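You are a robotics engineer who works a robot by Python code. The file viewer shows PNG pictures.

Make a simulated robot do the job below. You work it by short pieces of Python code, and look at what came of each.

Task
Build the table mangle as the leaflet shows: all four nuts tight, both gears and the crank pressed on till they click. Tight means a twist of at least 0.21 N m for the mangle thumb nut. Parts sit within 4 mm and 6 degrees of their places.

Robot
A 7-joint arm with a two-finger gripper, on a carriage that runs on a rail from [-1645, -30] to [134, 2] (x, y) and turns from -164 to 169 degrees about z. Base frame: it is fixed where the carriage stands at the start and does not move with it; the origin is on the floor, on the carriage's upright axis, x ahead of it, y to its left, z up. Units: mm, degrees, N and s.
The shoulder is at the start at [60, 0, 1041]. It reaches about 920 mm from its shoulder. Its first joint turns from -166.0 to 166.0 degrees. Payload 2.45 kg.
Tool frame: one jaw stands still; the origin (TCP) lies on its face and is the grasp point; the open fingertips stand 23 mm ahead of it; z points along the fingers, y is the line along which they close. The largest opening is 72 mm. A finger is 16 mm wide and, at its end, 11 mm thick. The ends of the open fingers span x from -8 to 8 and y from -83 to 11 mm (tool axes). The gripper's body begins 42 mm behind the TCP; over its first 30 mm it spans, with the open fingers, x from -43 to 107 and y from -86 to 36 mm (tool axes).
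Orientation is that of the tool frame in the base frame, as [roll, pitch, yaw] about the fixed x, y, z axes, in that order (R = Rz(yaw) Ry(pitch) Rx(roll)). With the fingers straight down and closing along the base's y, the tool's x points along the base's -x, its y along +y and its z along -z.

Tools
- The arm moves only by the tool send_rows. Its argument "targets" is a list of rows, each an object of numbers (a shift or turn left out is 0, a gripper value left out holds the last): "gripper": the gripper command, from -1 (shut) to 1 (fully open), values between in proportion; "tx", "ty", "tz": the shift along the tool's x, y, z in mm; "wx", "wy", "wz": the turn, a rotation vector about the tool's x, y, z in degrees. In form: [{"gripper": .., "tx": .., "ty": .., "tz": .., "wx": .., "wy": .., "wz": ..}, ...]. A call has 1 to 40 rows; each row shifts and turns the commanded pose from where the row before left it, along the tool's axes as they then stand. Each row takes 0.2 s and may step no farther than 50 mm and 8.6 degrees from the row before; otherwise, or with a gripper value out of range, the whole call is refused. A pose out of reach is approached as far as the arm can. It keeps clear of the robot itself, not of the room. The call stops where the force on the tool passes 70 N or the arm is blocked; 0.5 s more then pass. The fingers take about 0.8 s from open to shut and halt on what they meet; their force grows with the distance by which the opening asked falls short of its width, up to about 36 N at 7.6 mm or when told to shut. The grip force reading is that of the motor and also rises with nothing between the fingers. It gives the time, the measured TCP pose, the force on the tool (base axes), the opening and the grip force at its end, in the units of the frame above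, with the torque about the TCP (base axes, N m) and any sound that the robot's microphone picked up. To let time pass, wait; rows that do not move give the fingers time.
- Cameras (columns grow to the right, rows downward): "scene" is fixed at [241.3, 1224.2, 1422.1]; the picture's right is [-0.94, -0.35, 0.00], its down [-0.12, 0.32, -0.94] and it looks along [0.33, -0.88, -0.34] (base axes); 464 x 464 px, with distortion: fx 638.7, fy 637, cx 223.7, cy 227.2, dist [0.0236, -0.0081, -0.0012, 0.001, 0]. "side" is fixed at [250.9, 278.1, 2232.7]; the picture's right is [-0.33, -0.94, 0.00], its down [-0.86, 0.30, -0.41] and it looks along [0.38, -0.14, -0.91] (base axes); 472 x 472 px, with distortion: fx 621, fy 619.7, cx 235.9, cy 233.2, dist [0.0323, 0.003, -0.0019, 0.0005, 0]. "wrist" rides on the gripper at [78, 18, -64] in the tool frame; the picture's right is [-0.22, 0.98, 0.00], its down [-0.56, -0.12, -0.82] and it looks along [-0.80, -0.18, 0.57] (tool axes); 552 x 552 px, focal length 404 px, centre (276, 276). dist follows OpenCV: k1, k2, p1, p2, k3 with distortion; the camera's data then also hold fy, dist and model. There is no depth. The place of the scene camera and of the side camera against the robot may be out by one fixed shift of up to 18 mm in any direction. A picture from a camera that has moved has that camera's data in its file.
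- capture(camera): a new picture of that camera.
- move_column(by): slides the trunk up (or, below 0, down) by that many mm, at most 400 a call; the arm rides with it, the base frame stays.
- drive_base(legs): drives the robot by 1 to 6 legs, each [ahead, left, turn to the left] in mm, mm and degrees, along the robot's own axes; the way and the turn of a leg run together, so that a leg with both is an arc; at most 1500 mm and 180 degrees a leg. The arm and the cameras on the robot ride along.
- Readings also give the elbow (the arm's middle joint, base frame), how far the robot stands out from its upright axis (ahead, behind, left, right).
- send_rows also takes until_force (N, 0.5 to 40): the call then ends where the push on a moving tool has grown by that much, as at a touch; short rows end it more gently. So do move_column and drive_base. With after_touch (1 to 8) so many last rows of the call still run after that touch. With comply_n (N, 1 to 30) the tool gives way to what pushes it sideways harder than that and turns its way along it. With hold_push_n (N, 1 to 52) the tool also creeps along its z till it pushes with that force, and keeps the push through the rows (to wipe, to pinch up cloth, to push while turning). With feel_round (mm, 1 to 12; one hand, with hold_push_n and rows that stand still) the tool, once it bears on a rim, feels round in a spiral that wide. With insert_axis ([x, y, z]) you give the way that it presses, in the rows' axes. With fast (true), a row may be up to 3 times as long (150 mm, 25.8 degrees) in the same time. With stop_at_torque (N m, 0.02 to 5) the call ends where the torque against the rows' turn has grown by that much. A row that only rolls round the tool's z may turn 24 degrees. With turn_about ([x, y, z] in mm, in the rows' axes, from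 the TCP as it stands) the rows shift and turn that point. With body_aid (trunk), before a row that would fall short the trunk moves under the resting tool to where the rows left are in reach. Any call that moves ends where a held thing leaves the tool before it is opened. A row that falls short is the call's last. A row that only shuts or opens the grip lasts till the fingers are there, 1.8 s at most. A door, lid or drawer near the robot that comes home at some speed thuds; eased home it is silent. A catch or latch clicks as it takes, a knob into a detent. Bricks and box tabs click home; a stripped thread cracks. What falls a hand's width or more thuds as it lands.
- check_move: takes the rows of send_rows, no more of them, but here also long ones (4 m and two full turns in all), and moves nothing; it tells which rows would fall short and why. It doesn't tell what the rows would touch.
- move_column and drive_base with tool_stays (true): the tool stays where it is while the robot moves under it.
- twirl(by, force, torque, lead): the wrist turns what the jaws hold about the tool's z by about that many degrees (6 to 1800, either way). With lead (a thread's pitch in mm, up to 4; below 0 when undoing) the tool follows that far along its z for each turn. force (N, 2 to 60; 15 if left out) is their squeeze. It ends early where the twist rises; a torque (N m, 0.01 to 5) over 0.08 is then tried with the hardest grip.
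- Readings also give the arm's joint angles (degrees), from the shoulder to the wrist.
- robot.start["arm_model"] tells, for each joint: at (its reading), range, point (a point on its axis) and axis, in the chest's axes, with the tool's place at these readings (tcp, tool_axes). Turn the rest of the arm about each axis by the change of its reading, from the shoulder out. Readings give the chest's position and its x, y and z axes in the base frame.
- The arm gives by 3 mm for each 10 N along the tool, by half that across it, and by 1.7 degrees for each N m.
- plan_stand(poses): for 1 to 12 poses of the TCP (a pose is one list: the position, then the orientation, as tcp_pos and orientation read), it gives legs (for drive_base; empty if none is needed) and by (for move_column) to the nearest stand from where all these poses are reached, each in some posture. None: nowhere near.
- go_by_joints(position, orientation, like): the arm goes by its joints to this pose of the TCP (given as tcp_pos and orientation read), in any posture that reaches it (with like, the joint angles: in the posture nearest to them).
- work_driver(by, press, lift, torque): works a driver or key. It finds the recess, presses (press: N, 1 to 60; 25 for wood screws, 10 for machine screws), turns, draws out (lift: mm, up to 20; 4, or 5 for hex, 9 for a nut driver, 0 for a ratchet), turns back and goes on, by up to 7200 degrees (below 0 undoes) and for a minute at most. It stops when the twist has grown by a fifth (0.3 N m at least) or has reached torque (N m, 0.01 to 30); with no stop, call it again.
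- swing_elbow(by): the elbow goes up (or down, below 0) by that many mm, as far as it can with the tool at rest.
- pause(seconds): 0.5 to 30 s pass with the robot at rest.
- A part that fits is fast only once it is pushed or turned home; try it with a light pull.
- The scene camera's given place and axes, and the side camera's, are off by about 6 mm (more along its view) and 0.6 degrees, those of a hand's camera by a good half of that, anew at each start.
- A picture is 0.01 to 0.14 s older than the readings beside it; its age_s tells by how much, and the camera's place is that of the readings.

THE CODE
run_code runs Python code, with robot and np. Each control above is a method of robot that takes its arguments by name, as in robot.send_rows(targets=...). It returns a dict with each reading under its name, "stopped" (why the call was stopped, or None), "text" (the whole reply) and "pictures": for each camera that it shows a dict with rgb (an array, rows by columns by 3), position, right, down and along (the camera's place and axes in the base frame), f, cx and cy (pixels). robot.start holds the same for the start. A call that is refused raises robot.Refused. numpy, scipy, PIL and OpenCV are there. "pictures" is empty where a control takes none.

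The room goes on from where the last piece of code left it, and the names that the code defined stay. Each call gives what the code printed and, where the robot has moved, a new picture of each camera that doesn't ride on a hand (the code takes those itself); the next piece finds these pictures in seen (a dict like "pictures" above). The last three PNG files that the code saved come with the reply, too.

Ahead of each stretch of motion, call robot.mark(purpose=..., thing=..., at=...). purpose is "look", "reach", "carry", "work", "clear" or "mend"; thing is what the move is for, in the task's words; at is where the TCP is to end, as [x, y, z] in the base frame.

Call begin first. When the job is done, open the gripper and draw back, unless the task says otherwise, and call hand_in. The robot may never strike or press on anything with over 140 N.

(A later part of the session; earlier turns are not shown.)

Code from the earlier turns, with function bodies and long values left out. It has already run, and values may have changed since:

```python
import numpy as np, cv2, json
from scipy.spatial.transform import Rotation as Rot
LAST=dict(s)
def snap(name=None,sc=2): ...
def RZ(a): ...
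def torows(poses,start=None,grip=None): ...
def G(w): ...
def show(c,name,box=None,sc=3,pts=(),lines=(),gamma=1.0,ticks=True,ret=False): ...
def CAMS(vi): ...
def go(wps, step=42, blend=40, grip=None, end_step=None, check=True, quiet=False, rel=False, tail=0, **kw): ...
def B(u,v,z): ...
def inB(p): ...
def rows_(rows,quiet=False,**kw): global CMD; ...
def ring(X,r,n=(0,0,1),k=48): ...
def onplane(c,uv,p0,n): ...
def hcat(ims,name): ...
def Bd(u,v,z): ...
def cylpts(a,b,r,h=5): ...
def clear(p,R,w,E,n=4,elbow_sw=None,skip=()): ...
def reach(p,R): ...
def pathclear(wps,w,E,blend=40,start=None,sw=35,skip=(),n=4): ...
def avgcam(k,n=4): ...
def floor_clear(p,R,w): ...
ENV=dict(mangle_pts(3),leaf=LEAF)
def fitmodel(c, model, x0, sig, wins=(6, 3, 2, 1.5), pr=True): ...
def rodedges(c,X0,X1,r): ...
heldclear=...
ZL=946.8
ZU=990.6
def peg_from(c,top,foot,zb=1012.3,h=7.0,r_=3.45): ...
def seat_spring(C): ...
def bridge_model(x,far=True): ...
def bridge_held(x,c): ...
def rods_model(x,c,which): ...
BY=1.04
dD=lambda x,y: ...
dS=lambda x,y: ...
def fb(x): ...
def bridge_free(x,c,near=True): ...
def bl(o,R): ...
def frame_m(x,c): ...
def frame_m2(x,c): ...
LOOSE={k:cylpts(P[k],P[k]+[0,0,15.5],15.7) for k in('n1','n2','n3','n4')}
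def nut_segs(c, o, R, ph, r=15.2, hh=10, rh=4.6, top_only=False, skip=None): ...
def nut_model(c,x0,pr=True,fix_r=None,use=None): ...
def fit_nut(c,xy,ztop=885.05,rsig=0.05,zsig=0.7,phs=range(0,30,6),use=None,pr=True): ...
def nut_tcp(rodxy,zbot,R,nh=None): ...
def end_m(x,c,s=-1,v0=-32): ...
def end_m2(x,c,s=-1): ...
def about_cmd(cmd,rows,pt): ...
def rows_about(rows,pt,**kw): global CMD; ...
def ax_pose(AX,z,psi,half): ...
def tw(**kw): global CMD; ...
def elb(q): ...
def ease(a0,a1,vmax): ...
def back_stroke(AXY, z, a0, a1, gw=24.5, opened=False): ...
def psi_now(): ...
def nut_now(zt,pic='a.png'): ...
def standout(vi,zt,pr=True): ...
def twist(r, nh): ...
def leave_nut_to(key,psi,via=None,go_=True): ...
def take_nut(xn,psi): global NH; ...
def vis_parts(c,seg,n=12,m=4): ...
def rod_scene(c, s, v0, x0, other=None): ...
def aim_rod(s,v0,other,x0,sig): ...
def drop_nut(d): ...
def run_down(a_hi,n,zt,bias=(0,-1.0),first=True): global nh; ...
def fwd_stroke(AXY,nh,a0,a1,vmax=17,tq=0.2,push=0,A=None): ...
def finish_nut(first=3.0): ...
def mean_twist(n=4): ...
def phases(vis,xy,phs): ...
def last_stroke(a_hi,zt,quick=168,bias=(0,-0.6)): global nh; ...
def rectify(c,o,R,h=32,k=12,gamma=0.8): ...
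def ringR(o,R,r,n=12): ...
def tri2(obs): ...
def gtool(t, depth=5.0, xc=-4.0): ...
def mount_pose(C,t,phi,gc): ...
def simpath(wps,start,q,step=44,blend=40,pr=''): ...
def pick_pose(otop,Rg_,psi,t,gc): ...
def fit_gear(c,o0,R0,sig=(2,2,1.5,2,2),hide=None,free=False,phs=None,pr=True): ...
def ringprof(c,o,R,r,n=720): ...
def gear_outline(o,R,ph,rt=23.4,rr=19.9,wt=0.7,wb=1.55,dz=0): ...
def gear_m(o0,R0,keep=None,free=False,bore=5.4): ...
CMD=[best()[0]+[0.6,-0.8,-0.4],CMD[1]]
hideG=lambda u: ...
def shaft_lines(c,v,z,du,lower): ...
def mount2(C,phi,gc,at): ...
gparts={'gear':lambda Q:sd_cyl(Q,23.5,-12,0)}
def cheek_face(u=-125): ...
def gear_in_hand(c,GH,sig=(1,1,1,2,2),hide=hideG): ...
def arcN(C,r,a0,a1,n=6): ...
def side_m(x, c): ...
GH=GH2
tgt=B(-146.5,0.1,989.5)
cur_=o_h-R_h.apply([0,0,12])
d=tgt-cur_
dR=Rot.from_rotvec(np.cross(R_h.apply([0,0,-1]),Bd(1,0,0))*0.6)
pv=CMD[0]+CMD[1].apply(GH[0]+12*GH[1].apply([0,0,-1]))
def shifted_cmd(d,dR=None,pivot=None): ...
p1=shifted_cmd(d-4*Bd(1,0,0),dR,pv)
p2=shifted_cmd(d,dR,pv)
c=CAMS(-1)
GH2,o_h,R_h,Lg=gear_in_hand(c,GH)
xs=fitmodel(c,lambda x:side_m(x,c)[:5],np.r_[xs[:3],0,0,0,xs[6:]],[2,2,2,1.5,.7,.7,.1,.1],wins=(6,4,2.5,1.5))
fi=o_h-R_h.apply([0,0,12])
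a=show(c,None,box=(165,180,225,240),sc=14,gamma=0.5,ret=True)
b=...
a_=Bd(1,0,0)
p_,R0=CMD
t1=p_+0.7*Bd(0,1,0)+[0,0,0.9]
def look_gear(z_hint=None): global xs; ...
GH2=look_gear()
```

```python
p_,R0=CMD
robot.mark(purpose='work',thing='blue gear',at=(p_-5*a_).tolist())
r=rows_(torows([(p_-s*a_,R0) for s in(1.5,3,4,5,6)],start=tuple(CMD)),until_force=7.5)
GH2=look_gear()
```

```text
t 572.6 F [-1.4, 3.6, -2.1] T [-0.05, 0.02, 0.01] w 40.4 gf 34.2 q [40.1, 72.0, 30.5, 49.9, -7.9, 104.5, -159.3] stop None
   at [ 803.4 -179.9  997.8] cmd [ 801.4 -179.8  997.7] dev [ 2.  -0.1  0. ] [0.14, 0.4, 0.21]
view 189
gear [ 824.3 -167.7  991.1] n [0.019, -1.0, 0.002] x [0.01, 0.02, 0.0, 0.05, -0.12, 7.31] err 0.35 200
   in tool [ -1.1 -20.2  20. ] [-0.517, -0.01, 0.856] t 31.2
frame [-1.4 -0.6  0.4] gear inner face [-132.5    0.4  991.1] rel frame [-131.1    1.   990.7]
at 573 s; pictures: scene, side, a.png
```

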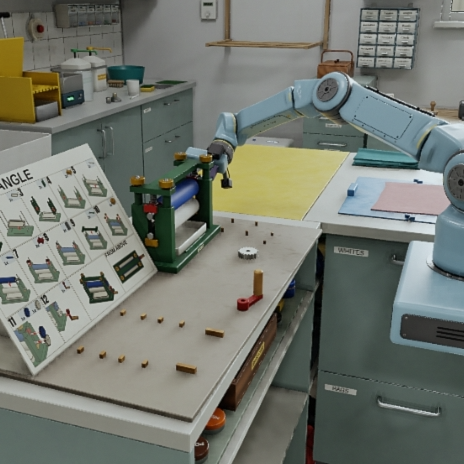

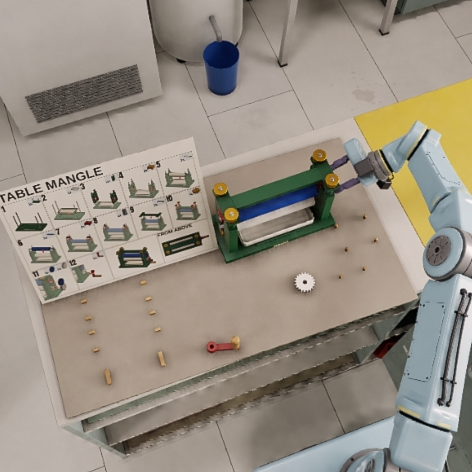

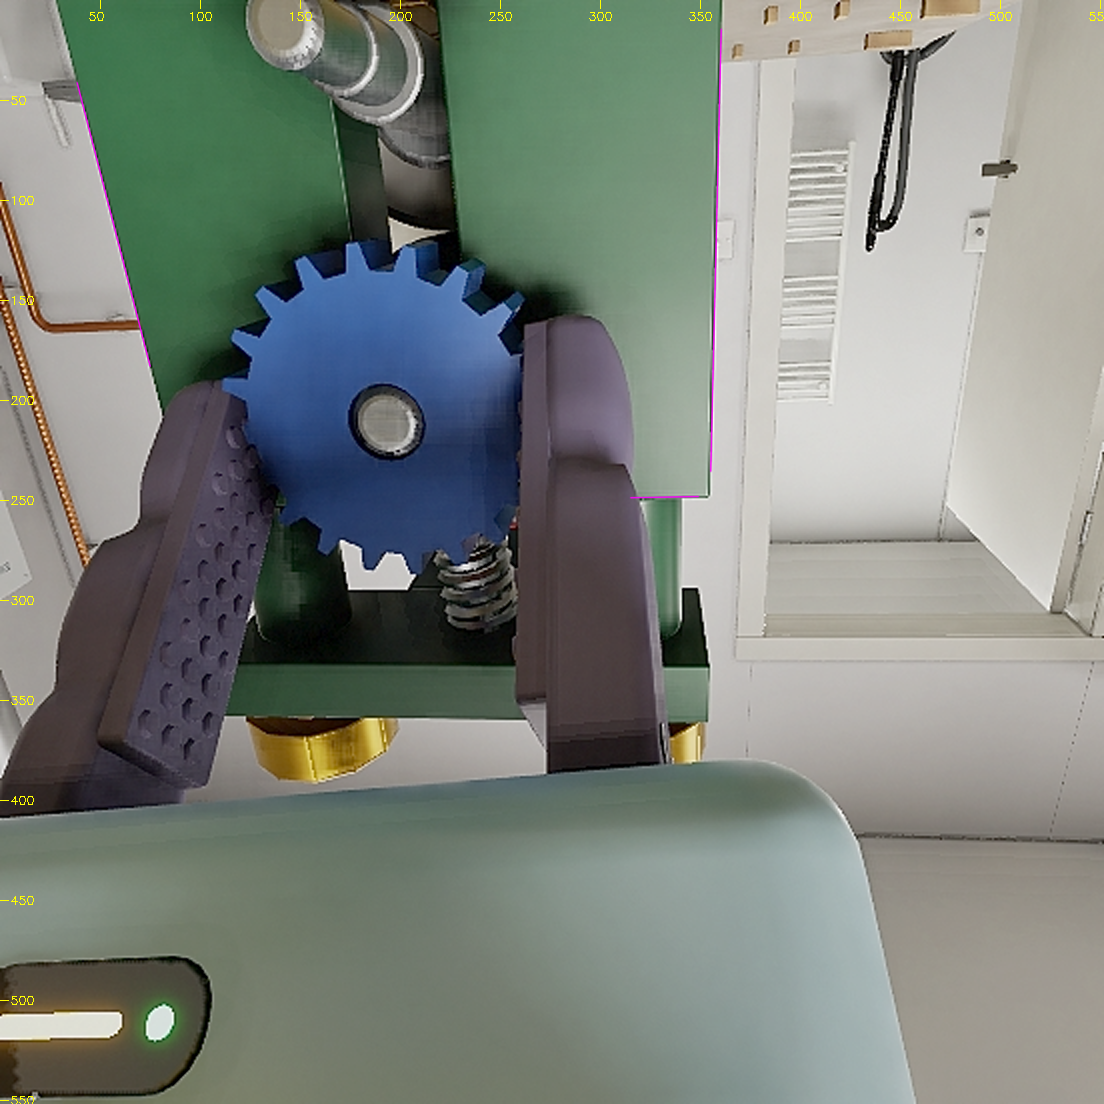

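```python
ENV['gearB']=cylpts(B(-131,0,ZU),B(-143,0,ZU),23.4); TW=35; gcW,aW=gtool(TW,depth=4.5); gcW[1]=-20.3; print(gcW)
GWo=np.r_[650.6,-40.0,881.6]
p_,R0=CMD; q0_=p_+R0.apply([0,5,0])
for psi in(75,85,95):
    pw=pick_pose(GWo,Rot.identity(),psi,TW,gcW+[0,-7,0]); hv=(pw[0]+[0,0,42],pw[1])
    Rm=Rot.concatenate([R0,pw[1]]).mean()
    wps=[(q0_-6*a_,R0),(q0_-26*a_+[-12,0,8],R0),(np.r_[690,-170,1010],Rm),(hv[0]+[0,-10,35],hv[1]),hv]
    print(psi); pathclear(wps[1:],58,dict(ENV,**LOOSE),blend=30,n=4,start=wps[0],sw=None); print('  ',clear(*pw,58,{k:v for k,v in dict(ENV,**LOOSE).items() if k!='gw'}))
    q=simpath(wps+[pw],tuple(CMD),np.array(LAST['joint angles']),blend=30,pr='pick')
    for phi in(165,172):
        mw=mount2(B(-176,0,ZL),phi,gcW,aW); w2=[(pw[0]+[0,0,50],pw[1]),(np.r_[700,-190,985],Rot.concatenate([mw[1],mw[1],pw[1]]).mean()),(mw[0]+[-25,-10,6],mw[1]),mw]
        simpath(w2,pw,q,blend=30,pr=' mount %d'%phi); pathclear(w2,41,{k:v for k,v in dict(ENV,**LOOSE).items() if k!='gw'},blend=30,start=pw,sw=None); print('    floor',round(floor_clear(*mw,41)),clear(*mount2(B(-136,0,ZL),phi,gcW,aW),41,dict(ENV,**LOOSE),n=5))
```

```text
[ -2.7 -20.3  21.2]
75
   clear [(1, ('mov', 'gearB'), np.float64(0.3)), (3, ('fix', 'gearB'), np.float64(0.0)), (6, ('body', 'bridge'), np.float64(0.51)), (6, ('mov', 'rollB'), np.float64(0.21))] reach 691
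   [(47, 'body', 'base'), (55, 'body', 'tray'), (57, 'wrist', 'nutLF'), (59, 'wrist', 'bridge')]
   pick [-28.  53. -25. 112. -31.  40. -57.] margin j7 11 min|j6| 40 elbow [ 501.  148. 1323.] rows 18 max dq 11.0
    mount 165 [  46.   78.   39.   48.  -15.   96. -161.] margin j7 11 min|j6| 33 elbow [ 488. -268. 1163.] rows 17 max dq 11.0
   clear [(10, ('body', 'bridge'), np.float64(0.6)), (14, ('body', 'nutRF'), np.float64(0.56)), (18, ('body', 'cheekR'), np.float64(0.56)), (19, ('fix', 'rollW'), np.float64(1.0))] reach 698
    floor 23 [(6, 'fix', 'cheekR'), (6, 'mov', 'cheekR'), (8, 'mov', 'gearB'), (14, 'fix', 'rollW'), (14, 'mov', 'rollW')]
    mount 172 [  42.   78.   34.   42.  -17.  105. -159.] margin j7 13 min|j6| 37 elbow [ 503. -251. 1157.] rows 16 max dq 11.0
   clear [(9, ('body', 'bridge'), np.float64(0.57)), (11, ('body', 'nutRF'), np.float64(0.52)), (15, ('body', 'cheekR'), np.float64(0.55)), (18, ('mov', 'rollW'), np.float64(0.98))] reach 709
    floor 27 [(6, 'fix', 'cheekR'), (6, 'mov', 'cheekR'), (10, 'mov', 'gearB'), (14, 'fix', 'rollW'), (14, 'mov', 'rollW')]
85
   clear [(0, ('mov', 'gearB'), np.float64(0.29)), (3, ('fix', 'gearB'), np.float64(0.0)), (6, ('mov', 'rollB'), np.float64(0.19)), (7, ('body', 'nutRF'), np.float64(0.5))] reach 691
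   [(53, 'body', 'base'), (63, 'body', 'tray'), (64, 'mov', 'base'), (76, 'fix', 'pegs')]
   pick [-31.  53. -29. 116. -33.  31. -59.] margin j7 11 min|j6| 31 elbow [ 493.  164. 1324.] rows 17 max dq 12.0
    mount 165 [  46.   78.   40.   48.  -16.   96. -160.] margin j7 12 min|j6| 29 elbow [ 487. -269. 1162.] rows 16 max dq 12.0
   clear [(12, ('body', 'bridge'), np.float64(0.62)), (15, ('body', 'nutRF'), np.float64(0.57)), (19, ('fix', 'rollW'), np.float64(1.0)), (19, ('mov', 'rollW'), np.float64(0.98))] reach 698
    floor 23 [(6, 'fix', 'cheekR'), (6, 'mov', 'cheekR'), (8, 'mov', 'gearB'), (14, 'fix', 'rollW'), (14, 'mov', 'rollW')]
    mount 172 [  42.   78.   35.   42.  -17.  105. -159.] margin j7 13 min|j6| 32 elbow [ 503. -252. 1156.] rows 16 max dq 12.0
   clear [(9, ('body', 'bridge'), np.float64(0.6)), (12, ('body', 'nutRF'), np.float64(0.57)), (16, ('body', 'cheekR'), np.float64(0.57)), (18, ('mov', 'rollW'), np.float64(0.98))] reach 709
    floor 27 [(6, 'fix', 'cheekR'), (6, 'mov', 'cheekR'), (10, 'mov', 'gearB'), (14, 'fix', 'rollW'), (14, 'mov', 'rollW')]
95
   clear [(-2, ('mov', 'gearB'), np.float64(0.29)), (3, ('fix', 'gearB'), np.float64(0.0)), (6, ('body', 'nutRF'), np.float64(0.43)), (6, ('mov', 'rollB'), np.float64(0.19))] reach 691
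   [(62, 'body', 'base'), (66, 'mov', 'base'), (71, 'fix', 'pegs'), (72, 'body', 'tray')]
   pick [-35.  53. -34. 121. -33.  21. -61.] margin j7 11 min|j6| 21 elbow [ 484.  183. 1321.] rows 17 max dq 13.0
    mount 165 [  46.   78.   42.   48.  -17.   96. -160.] margin j7 12 min|j6| 23 elbow [ 486. -271. 1160.] rows 16 max dq 14.0
   clear [(13, ('body', 'bridge'), np.float64(0.62)), (16, ('body', 'nutRF'), np.float64(0.6)), (19, ('fix', 'rollW'), np.float64(1.0)), (19, ('mov', 'rollW'), np.float64(0.98))] reach 698
    floor 23 [(6, 'fix', 'cheekR'), (6, 'mov', 'cheekR'), (8, 'mov', 'gearB'), (14, 'fix', 'rollW'), (14, 'mov', 'rollW')]
    mount 172 [  43.   79.   36.   42.  -18.  105. -159.] margin j7 13 min|j6| 23 elbow [ 502. -253. 1155.] rows 16 max dq 13.0
   clear [(10, ('body', 'bridge'), np.float64(0.61)), (13, ('body', 'nutRF'), np.float64(0.59)), (18, ('body', 'cheekR'), np.float64(0.59)), (18, ('mov', 'rollW'), np.float64(0.98))] reach 709
    floor 27 [(6, 'fix', 'cheekR'), (6, 'mov', 'cheekR'), (10, 'mov', 'gearB'), (14, 'fix', 'rollW'), (14, 'mov', 'rollW')]
at 573 s; pictures: none, as the robot has not moved
```

```python
from scipy.spatial.transform import Slerp
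def mix(Ra,Rb,f): return Slerp([0,1],Rot.concatenate([Ra,Rb]))(f)
psi=80; pw=pick_pose(GWo,Rot.identity(),psi,TW,gcW+[0,-7,0]); hv=(pw[0]+[0,0,42],pw[1])
wps=[(q0_-8*a_,R0),(q0_-36*a_+[-4,0,2],R0),(q0_-42*a_+[-85,0,12],mix(R0,hv[1],0.12)),(np.r_[640,-130,1000],mix(R0,hv[1],0.65)),(hv[0]+[0,-8,30],hv[1]),hv]
E2=dict(ENV,**LOOSE); pathclear(wps[1:],58,E2,blend=22,n=6,start=wps[0],sw=None); q=simpath(wps+[pw],tuple(CMD),np.array(LAST['joint angles']),blend=22,pr='pick')
mw=mount2(B(-176,0,ZL),168,gcW,aW); w2=[(pw[0]+[0,0,45],pw[1]),(np.r_[640,-140,975],mix(pw[1],mw[1],0.4)),(mw[0]+[-80,-14,14],mix(pw[1],mw[1],0.9)),(mw[0]+[-15,-8,2],mw[1]),mw]
E3={k:v for k,v in E2.items() if k!='gw'}; simpath(w2,pw,q,blend=30,pr='mount'); pathclear(w2,41,E3,blend=30,start=pw,sw=None,n=6)
```

```text
clear [(3, ('fix', 'gearB'), np.float64(0.0)), (8, ('mov', 'gearB'), np.float64(0.0)), (15, ('fix', 'cheekR'), np.float64(0.0)), (15, ('mov', 'cheekR'), np.float64(0.0)), (20, ('fix', 'rollB'), np.float64(0.0)), (25, ('mov', 'rollB'), np.float64(0.0))] reach 696
   pick [-30.  53. -28. 114. -31.  36. -59.] margin j7 10 min|j6| 36 elbow [ 496.  159. 1323.] rows 18 max dq 15.0
   mount [  44.   78.   37.   46.  -16.  100. -160.] margin j7 12 min|j6| 30 elbow [ 494. -261. 1161.] rows 16 max dq 13.0
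   clear [(19, ('fix', 'rollW'), np.float64(1.0)), (19, ('mov', 'rollW'), np.float64(0.98)), (30, ('body', 'bridge'), np.float64(0.6)), (34, ('mov', 'gearB'), np.float64(1.0)), (36, ('body', 'cheekR'), np.float64(0.57)), (36, ('body', 'nutRF'), np.float64(0.55))] reach 703
at 573 s; pictures: none, as the robot has not moved
```

```python
robot.mark(purpose='clear',thing='blue gear',at=wps[1][0].tolist())
rows=torows([(q0_+1.5*a_,R0)],start=tuple(CMD)); rows[0]['gripper']=G(58); rows_(rows+[{}],True)
robot.mark(purpose='reach',thing='white gear',at=hv[0].tolist())
r=go(wps,step=40,blend=22,end_step=8)
snap(); c=CAMS(-1)
o_g,R_g,ph_g,L=fit_gear(c,GWo,Rot.identity(),hide=lambda u:u[0]>250,sig=(3,3,0.7,0.2,0.2))
show(c,'a.png',sc=2,lines=L,gamma=1.0)
```

```text
t 577.2 F [-0.1, 0.1, 0.2] T [0.01, 0.02, 0.0] w 58.3 gf 0.0 q [-28.7, 47.2, -26.7, 114.7, -35.1, 41.3, -60.9] stop None
   at [626.9 -29.1 935.6] cmd [625.4 -25.5 936.5] dev [ 1.5 -3.6 -1. ] [-0.09, 0.07, -0.15]
   to aim [ 1.5 -3.6 -1. ] [-0.09, 0.07, -0.15] rows 18
view 190
gear [649.6 -40.7 882. ] n [-0.0, -0.0, 1.0] x [-1.0, -0.69, 0.42, 0.01, -0.01, 11.92] err 0.29 155
at 577 s; pictures: scene, side, a.png
```

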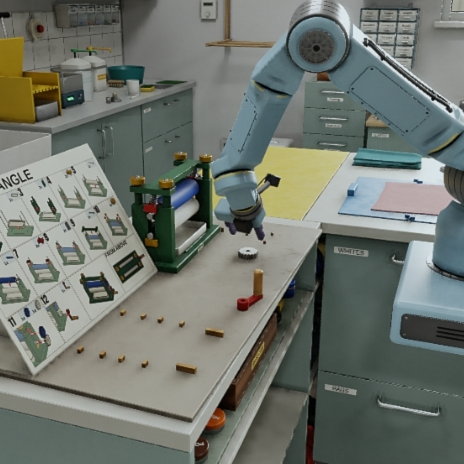

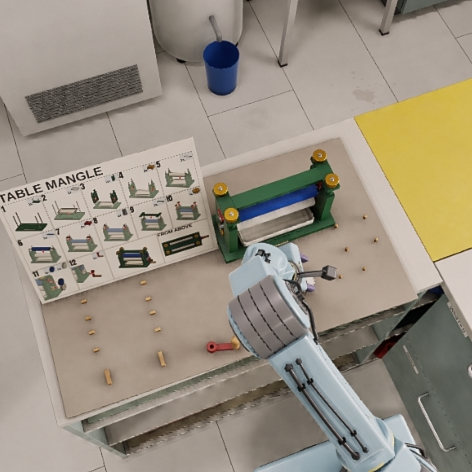

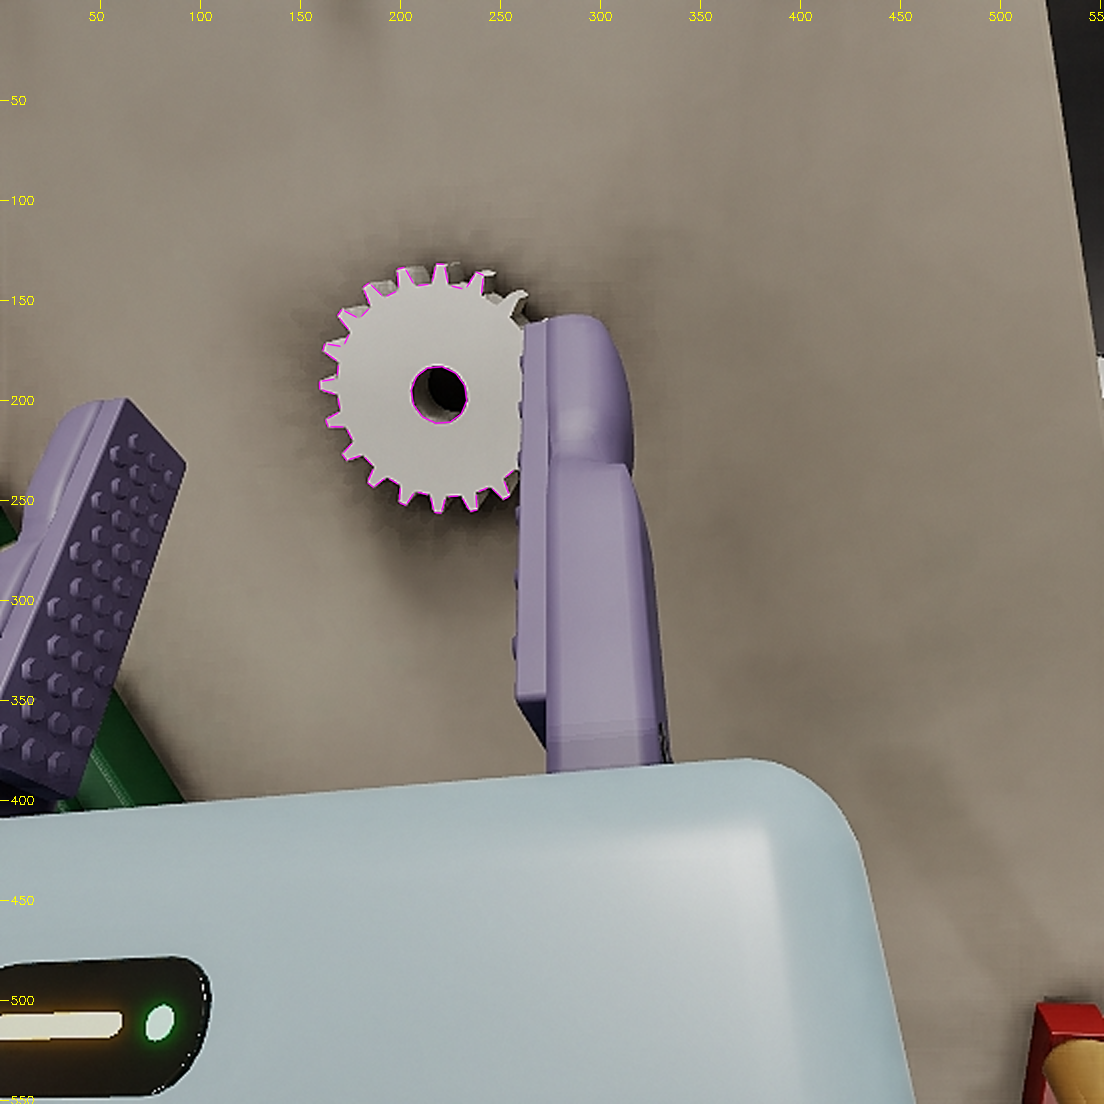

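```python
CMD=[CMD[0]+[1.4,-3.0,-0.6],CMD[1]]
o_w=np.r_[o_g[:2],881.7]; p1,Rp=pick_pose(o_w,Rot.identity(),80,TW,gcW+[0,-7,0])
robot.mark(purpose='reach',thing='white gear',at=pick_pose(o_w,Rot.identity(),80,TW,gcW)[0].tolist())
r=go([(p1+[0,0,16],Rp),(p1+[0,0,1.0],Rp)],step=15,blend=6,end_step=4)
snap(); c=CAMS(-1); o2,R2,ph2,L=fit_gear(c,o_g,R_g,hide=lambda u:u[0]>246 or u[0]<110,sig=(2,2,1.5,.3,.3),phs=[9,12,15])
gc_=c['tR'].inv().apply(o2-R2.apply([0,0,6])-c['tp']); print('centre in tool',gc_,'want',gcW); show(c,'a.png',box=(20,100,340,400),sc=4,lines=L)
```

```text
t 578.6 F [0.0, -0.4, 0.4] T [-0.03, -0.01, 0.03] w 58.3 gf 0.0 q [-28.5, 52.4, -25.8, 114.4, -34.0, 36.3, -56.6] stop None
   at [623.7 -26.1 894.9] cmd [624.4 -26.2 895.6] dev [-0.7  0.1 -0.7] [0.08, 0.12, -0.09]
   to aim [-0.7  0.1 -0.7] [0.08, 0.12, -0.09] rows 4
view 191
gear [649.3 -40.  882.4] n [-0.0, -0.0, 1.0] x [-0.32, 0.74, 0.34, 0.01, -0.0, 11.86] err 0.28 226
centre in tool [ -3.1 -27.6  20.4] want [ -2.7 -20.3  21.2]
at 579 s; pictures: scene, side, a.png
```

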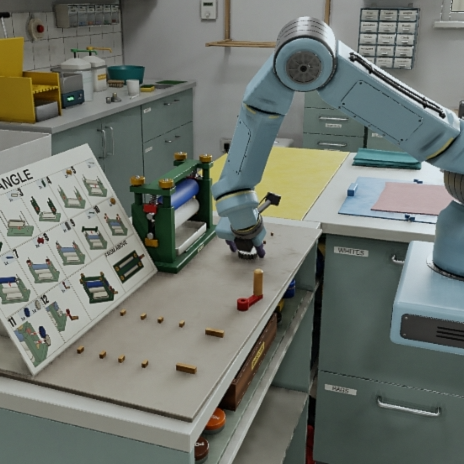

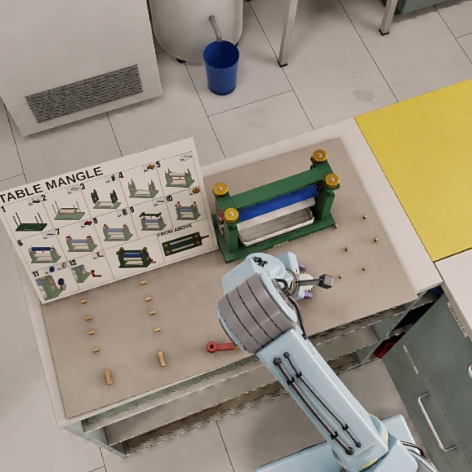

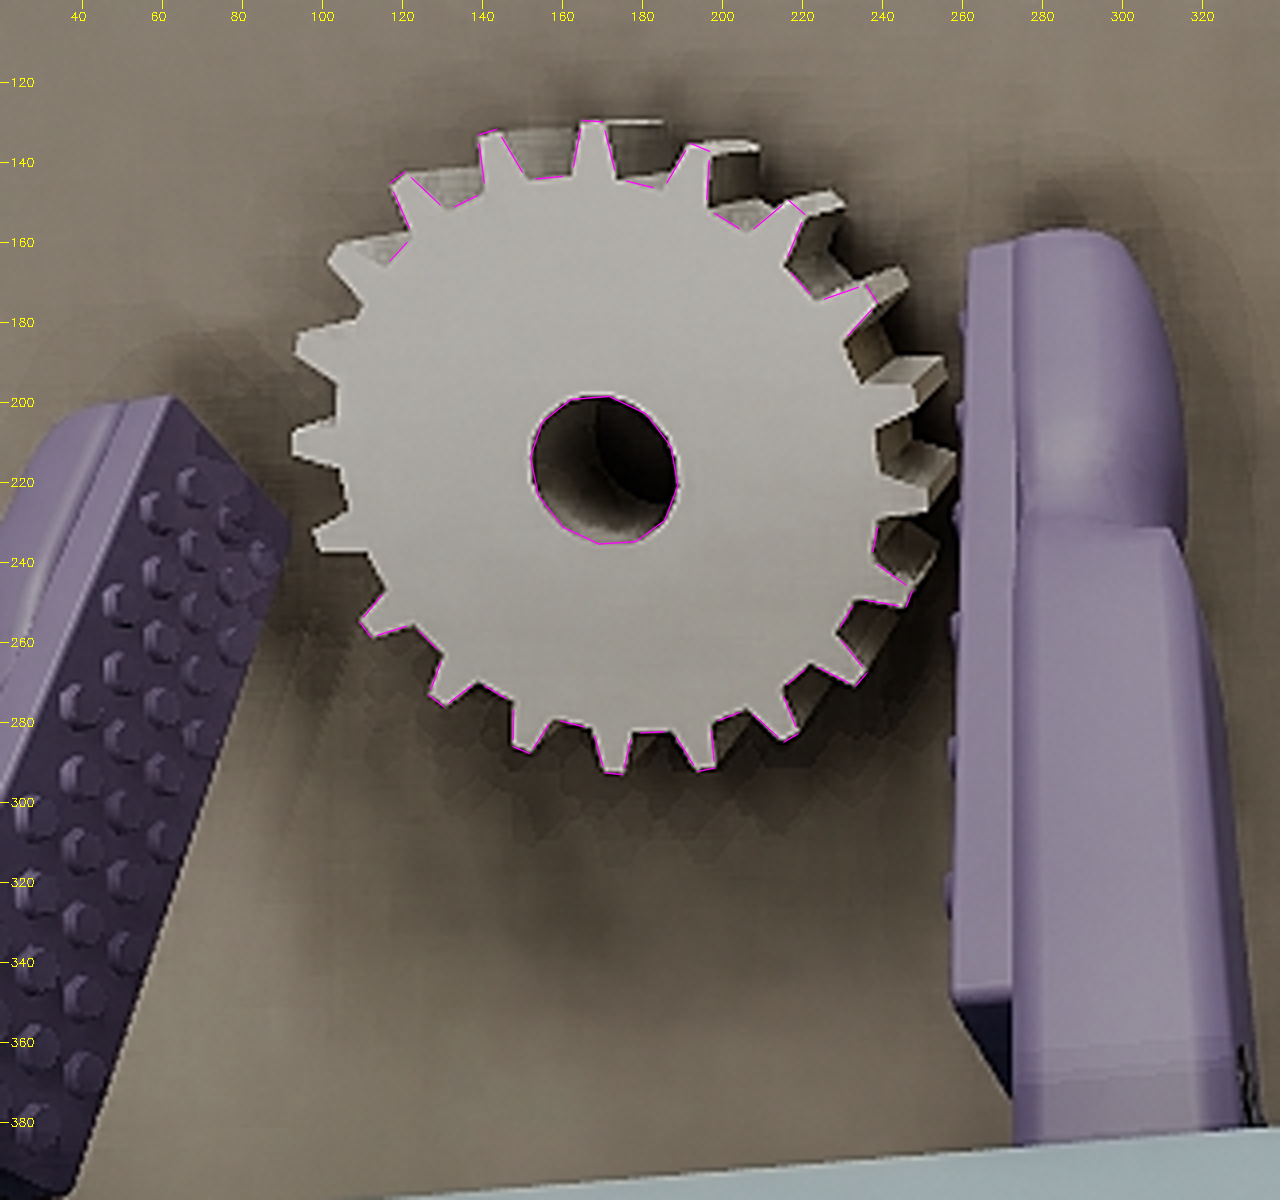

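```python
r=rows_([dict(ty=-3.5,tx=-0.3,gripper=G(50)),dict(ty=-3.0,tx=-0.2),dict(gripper=-1)])
snap(); c=CAMS(-1); o0=c['tp']+c['tR'].apply([gc_[0],-20.3,gc_[2]])+[0,0,6]
o2,R2,ph2,L=fit_gear(c,o0,R2,hide=hideG,sig=(2,2,2,1,1)); o2,R2,ph2,L=fit_gear(c,o2,R2,hide=hideG,sig=(2,2,2,1,1),phs=[ph2])
GH=(c['tR'].inv().apply(o2-c['tp']),c['tR'].inv()*R2,ph2); gcH=GH[0]-GH[1].apply([0,0,6]); aH=GH[1].apply([0,0,-1]); print(gcH,aH.round(3).tolist(),np.degrees(np.arctan2(-aH[0],aH[2])))
show(c,'a.png',box=(100,100,290,300),sc=5,lines=L)
# tooth angles about the shaft (0 = up, + towards the rear)
def tooth_angle(R,ph): e=R.apply([np.cos(np.radians(ph)),np.sin(np.radians(ph)),0]); return np.degrees(np.arctan2(e@Bd(0,1,0),e[2]))%18
cb=CAMS(189); print('blue',tooth_angle(cb['tR']*GH2[1],GH2[2]))
for phi in(162,166,170,174,178): m_=mount2(B(-176,0,ZL),phi,gcH,aH); print(phi,round(tooth_angle(m_[1]*GH[1],GH[2]),1),reach(*m_))
```

```text
t 580.3 F [0.6, 0.6, 0.5] T [-0.03, -0.01, 0.01] w 40.4 gf 34.9 q [-28.0, 52.7, -25.4, 113.1, -34.1, 37.3, -57.4] stop None
   at [631.2 -26.9 895.3] cmd [630.9 -26.9 895.3] dev [ 0.3 -0.  -0.1] [0.03, 0.09, -0.03]
view 192
gear [649.2 -40.3 882.8] n [-0.003, -0.0, 1.0] x [-0.34, -0.86, 0.01, 0.01, -0.14, 11.71] err 0.31 208
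gear [649.2 -40.3 882.8] n [-0.004, -0.001, 1.0] x [0.0, -0.0, -0.01, 0.02, -0.08, 11.73] err 0.31 208
[ -2.3 -20.1  20.9] [-0.574, -0.006, 0.819] 35.06291395996162
blue 15.19049801595527
162 14.2 694
166 0.2 700
170 4.2 706
174 8.2 713
178 12.2 719
at 580 s; pictures: scene, side, a.png
```

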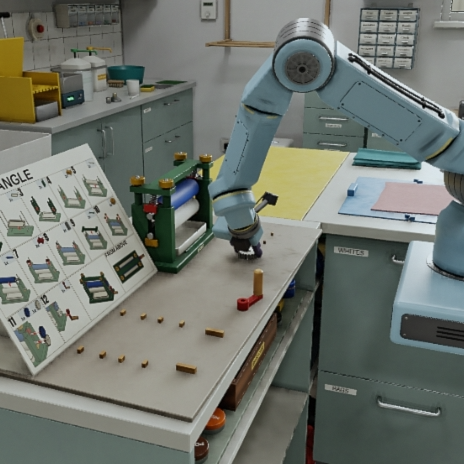

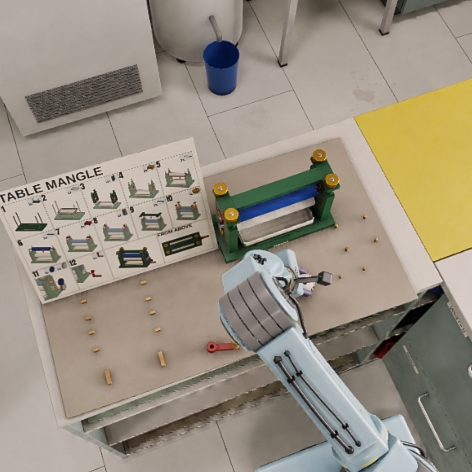

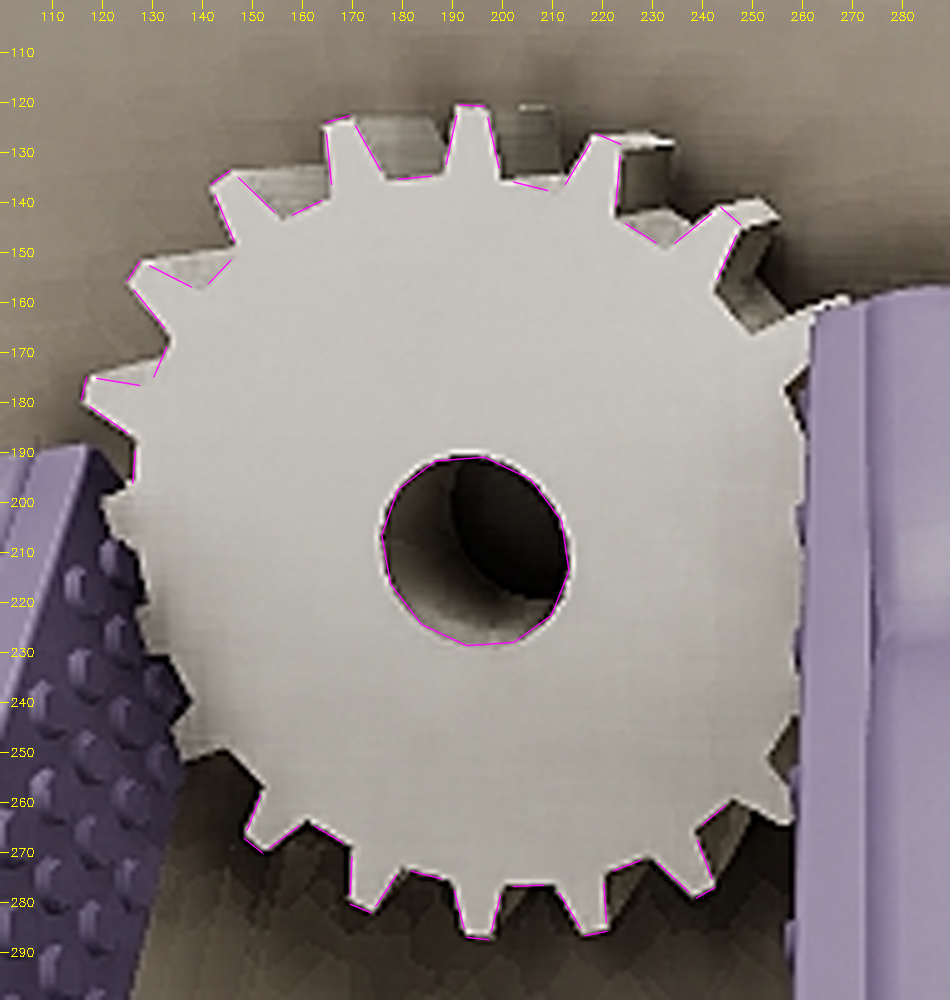

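```python
PHI=162; LOOSE.pop('gw'); mw=mount2(B(-173,0.3,945.7),PHI,gcH,aH); p0,R0=CMD
w2=[(p0+[0,0,45],R0),(np.r_[640,-140,975],mix(R0,mw[1],0.4)),(mw[0]+[-80,-16,14],mix(R0,mw[1],0.9)),(mw[0]+[-15,-9,2],mw[1]),mw]
HELD=(GH[0],GH[1]); E3=dict(ENV,**LOOSE); simpath(w2,tuple(CMD),np.array(LAST['joint angles']),blend=30,pr='mount'); d1=pathclear(w2,41,E3,blend=30,sw=None,n=6); d2=heldclear(w2,gparts,E3,blend=30); print(floor_clear(*mw,41))
assert d1>8 and d2>5
robot.mark(purpose='carry',thing='white gear',at=mw[0].tolist())
r=go(w2,step=38,blend=30,end_step=5)
snap(); c=CAMS(-1); GH2,o_h,R_h,Lg=gear_in_hand(c,GH)
show(c,'a.png',sc=2,lines=shaft_lines(c,0.6,945.7,-0.7,True)+cheek_face()+Lg,gamma=0.7)
```

```text
mount [  48.   78.   44.   51.  -17.   92. -160.] margin j7 12 min|j6| 28 elbow [ 480. -277. 1161.] rows 16 max dq 14.0
   clear [(16, ('fix', 'rollW'), np.float64(1.0)), (16, ('mov', 'rollW'), np.float64(1.0)), (30, ('mov', 'gearB'), np.float64(1.0)), (31, ('body', 'bridge'), np.float64(0.6)), (38, ('body', 'nutRF'), np.float64(0.56)), (38, ('fix', 'gearB'), np.float64(1.0))] reach 693
   held clear [(7.8, ('gear', 'rollW'), np.float64(1.0)), (24.0, ('gear', 'gearB'), np.float64(1.0)), (27.8, ('gear', 'rollB'), np.float64(1.0)), (41.8, ('gear', 'cheekR'), np.float64(1.0)), (45.4, ('gear', 'base'), np.float64(1.0))]
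20.42632586290108
t 584.5 F [0.4, 0.1, -0.1] T [0.02, -0.01, -0.01] w 40.4 gf 35.5 q [47.5, 78.6, 44.5, 50.4, -17.4, 92.1, -159.7] stop None
   at [ 803.9 -214.2  950.6] cmd [ 802.8 -215.1  949.1] dev [1.1 0.9 1.5] [0.01, 0.2, -0.07]
   to aim [1.1 0.9 1.5] [0.02, 0.2, -0.07] rows 19
view 193
gear [ 825.8 -201.3  947. ] n [0.022, -1.0, 0.004] x [-0.0, -0.02, -0.0, -0.02, 0.07, 11.55] err 0.3 207
   in tool [ -2.3 -20.1  21. ] [-0.572, 0.0, 0.82] t 34.9
at 585 s; pictures: scene, side, a.png
```

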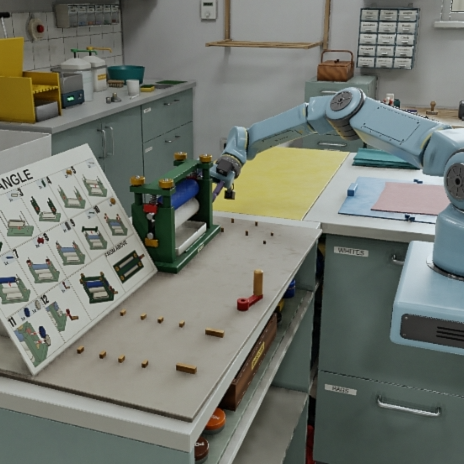

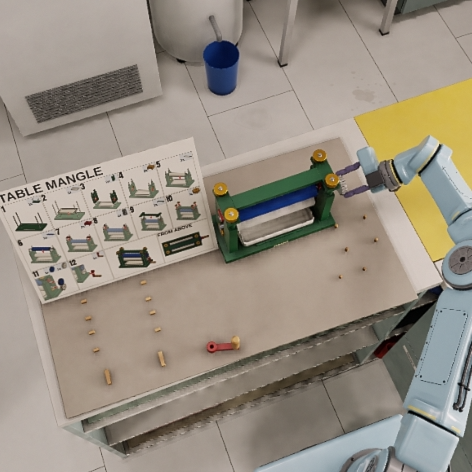

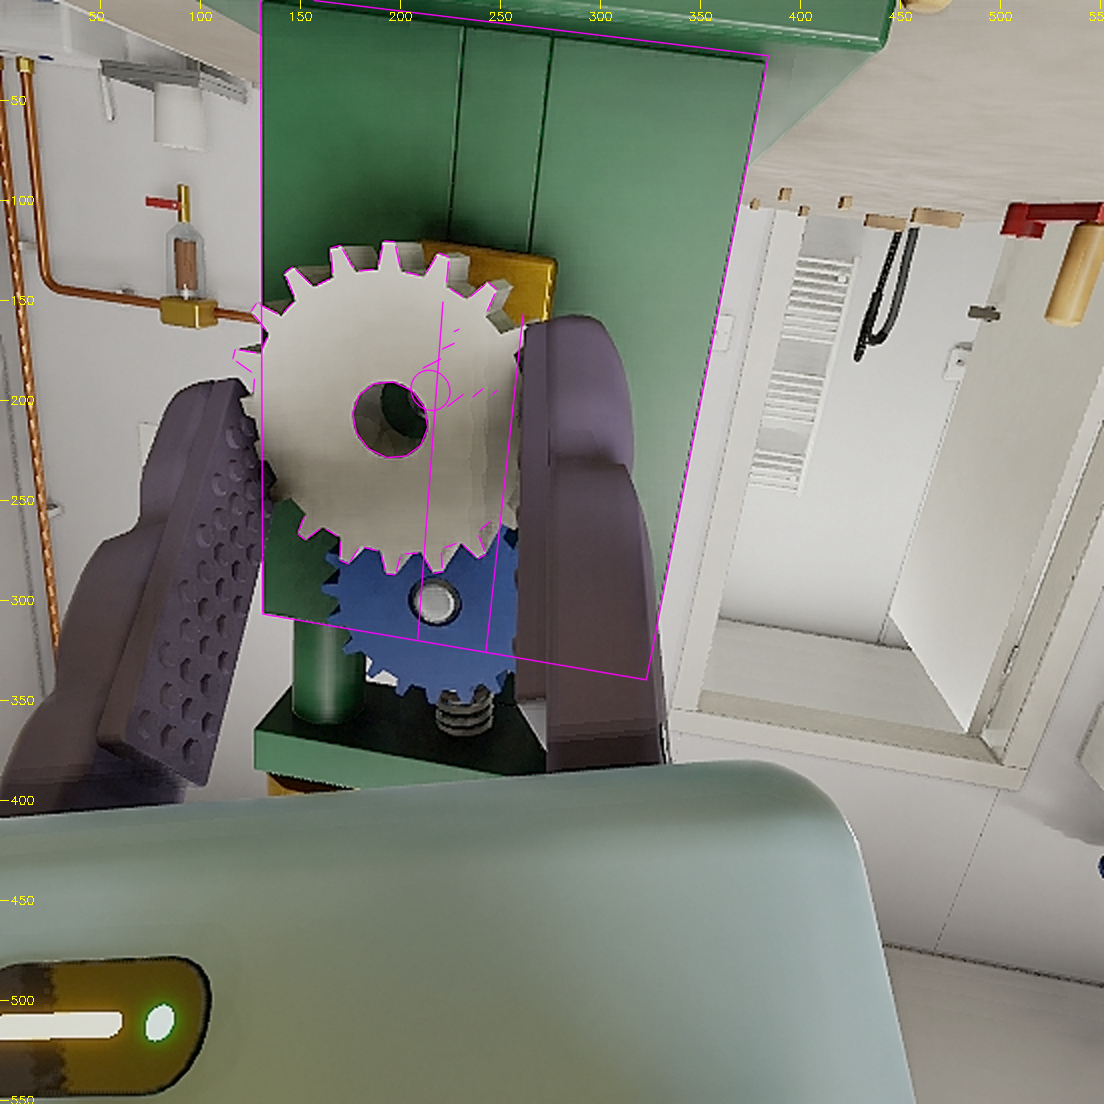

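```python
def low_m(x,c):
    T=lambda u,v,z:B(u+x[0],v+x[1],z+x[2]); h=44.8
    sg=[[T(-125,-h,892),T(-125,-h,985)],[T(-125,h,892),T(-125,h,915)],[T(-125,-40,887.6),T(-125,25,887.6)]]
    return sg
xl=fitmodel(c,lambda x:low_m(x,c),np.zeros(3),[2,2,2],wins=(6,4,2.5,1.5))
fi=o_h-R_h.apply([0,0,12]); print('gear inner face',inB(fi),'rel frame',inB(fi)-xl); print('blue shaft end',inB(onplane(c,(217.3,301),B(-144+xl[0],0,0),a_))-xl)
E_=B(-160+xl[0],0.8+xl[1],945.7+xl[2])
a=show(c,None,box=(170,180,230,240),sc=13,gamma=0.45,ret=True); b=show(c,None,box=(170,180,230,240),sc=13,gamma=0.45,lines=[ring(fi,5.4,a_),ring(E_,2.5,a_),ring(E_+a_,3.7,a_)],ret=True); hcat([a,b],'a.png')
```

```text
edges [0.0, -0.0, -0.0]
  x [-0.28, -0.14, 0.98] sd [0.2, 0.05, 0.06]
gear inner face [-166.2    1.4  946.9] rel frame [-165.9    1.5  946. ]
blue shaft end [-144.     0.5  989.5]
at 585 s; pictures: a.png
```

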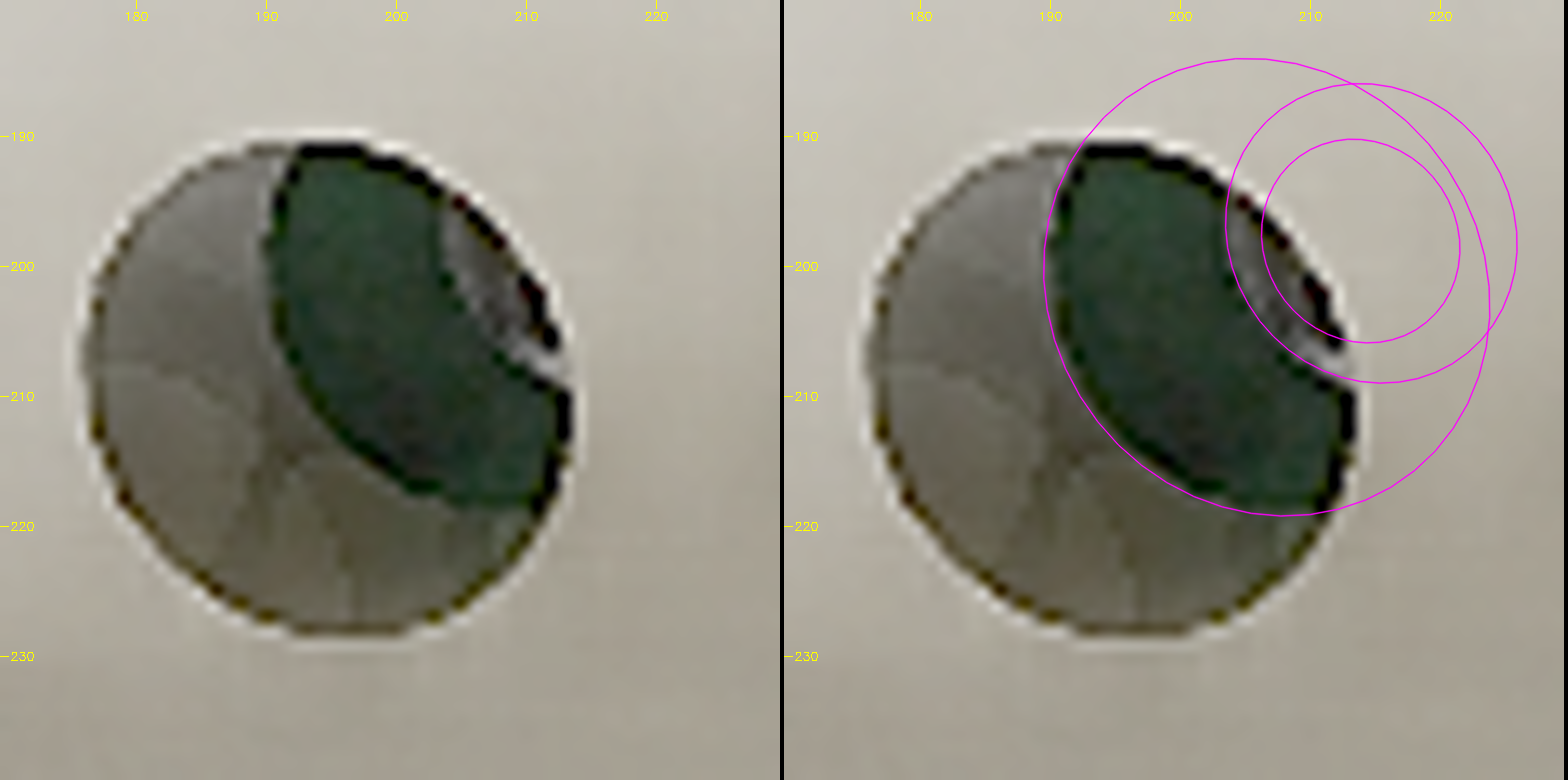

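```python
p_,R0=CMD; t1=p_-0.4*Bd(0,1,0)+[0,0,-0.2]
robot.mark(purpose='work',thing='white gear',at=(t1+36*a_).tolist())
r=rows_(torows([(t1+s*a_,R0) for s in(3,7.5,12,16.5,20,23,26,29,32,34.5,36.5,38)],start=tuple(CMD)),until_force=9)
def look_low(hide=hideG):
    global xl
    snap(); c=CAMS(-1); G_,o_h,R_h,Lg=gear_in_hand(c,GH,sig=(2,1,2,2,2))
    xl=fitmodel(c,lambda x:low_m(x,c)[:2],xl,[2,2,.5],wins=(6,4,2.5,1.5),pr=False)
    fi=o_h-R_h.apply([0,0,12]); print('frame',xl.round(1),'gear inner face',inB(fi),'rel frame',inB(fi)-xl); show(c,'a.png',sc=2,gamma=0.7,lines=low_m(xl,c)); return G_
GH2=look_low()
```

```text
t 586.9 F [-0.1, -0.8, -0.4] T [-0.01, 0.03, 0.01] w 40.4 gf 35.3 q [47.9, 76.7, 45.3, 56.9, -14.6, 85.3, -156.6] stop stopped in row 9: the force on the tool changed by as much as was asked; the commanded pose now lies on the row's line, as far along as the tool got
   > stopped in row 9: the force on the tool changed by as much as was asked; the commanded pose now lies on the row's line, as far along as the tool got
   at [ 802.6 -189.8  948.6] cmd [ 801.9 -189.9  948.9] dev [ 0.6  0.  -0.3] [-0.39, 0.18, -0.2]
view 194
gear [ 824.5 -176.9  944.9] n [0.015, -1.0, 0.008] x [0.0, 0.01, 0.0, -0.01, 0.0, 11.6] err 0.33 209
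   in tool [ -2.3 -20.1  21. ] [-0.573, -0.005, 0.819] t 35.0
frame [-0.8  0.   1. ] gear inner face [-141.7    0.6  944.8] rel frame [-140.9    0.6  943.8]
at 587 s; pictures: scene, side, a.png
```

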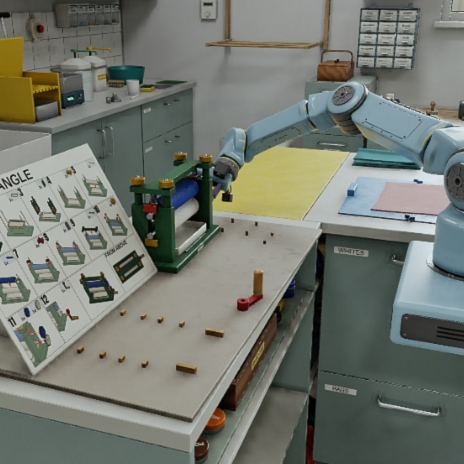

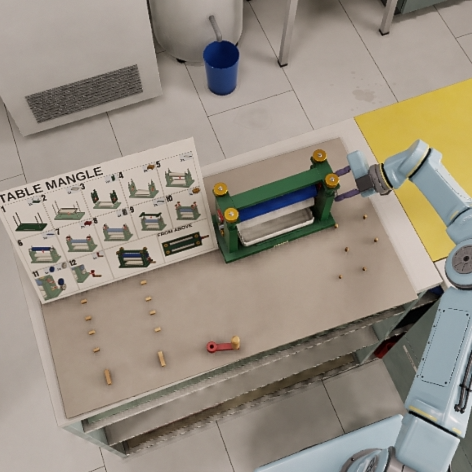

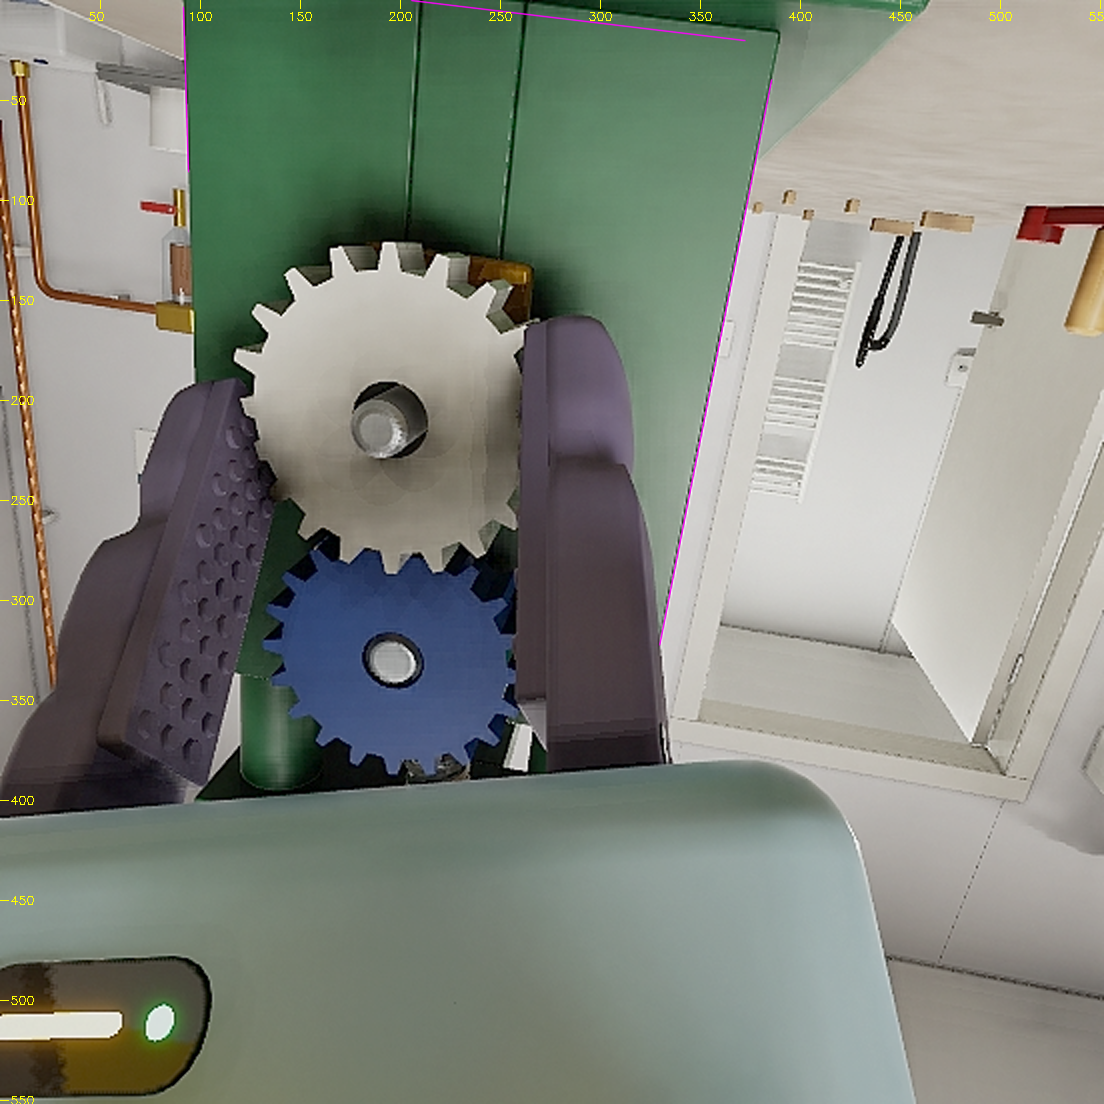

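```python
c=CAMS(-1); xl=fitmodel(c,lambda x:low_m(x,c),[-.8,0,-0.5],[2,2,2],wins=(6,4,2.5,1.5)); G_,o_h,R_h,Lg=gear_in_hand(c,GH)
fi=o_h-R_h.apply([0,0,12]); print('gear inner rel frame',inB(fi)-xl)
for u_ in(-160,-158,-157): print('shaft end',inB(onplane(c,(187.7,214.5),B(u_+xl[0],0,0),a_))-xl)
ob=onplane(c,(196.5,330),B(-143+xl[0],0,0),a_); Rb0=Rot.from_matrix(np.c_[Bd(0,1,0),[0,0,1],-a_]); 
ob,Rb,phb,Lb=fit_gear(c,ob,Rb0,hide=lambda u:u[0]>248 or u[1]<292 or u[1]>378,sig=(1,2,1,.3,.3)); print('blue outer face rel frame',inB(ob)-xl,'teeth',tooth_angle(Rb,phb),'white teeth',tooth_angle(R_h,G_[2]))
a=show(c,None,box=(165,180,225,240),sc=12,gamma=0.6,ret=True); b=show(c,None,box=(130,250,270,390),sc=5,gamma=0.6,lines=Lb,ret=True); hcat([a,b],'a.png')
D=avgcam('D'); show(D,'b.png',box=(315,140,375,210),sc=14)
```

```text
edges [0.0, -0.0, 0.0]
  x [-0.8, 0.0, -0.46] sd [0.15, 0.04, 0.06]
gear [ 824.5 -176.9  944.9] n [0.015, -1.0, 0.008] x [0.0, 0.01, 0.0, -0.01, 0.0, 11.6] err 0.33 209
   in tool [ -2.3 -20.1  21. ] [-0.573, -0.005, 0.819] t 35.0
gear inner rel frame [-140.9    0.6  945.3]
shaft end [-160.     0.2  945.3]
shaft end [-158.     0.8  945.8]
shaft end [-157.     1.2  946. ]
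gear [ 824.4 -166.9  988.6] n [0.018, -1.0, -0.0] x [0.13, 0.08, 0.07, 0.01, 0.01, 3.02] err 0.25 90
blue outer face rel frame [-142.9    0.6  989.1] teeth 14.982251134199828 white teeth 14.559267605628186
at 587 s; pictures: a.png, b.png
```

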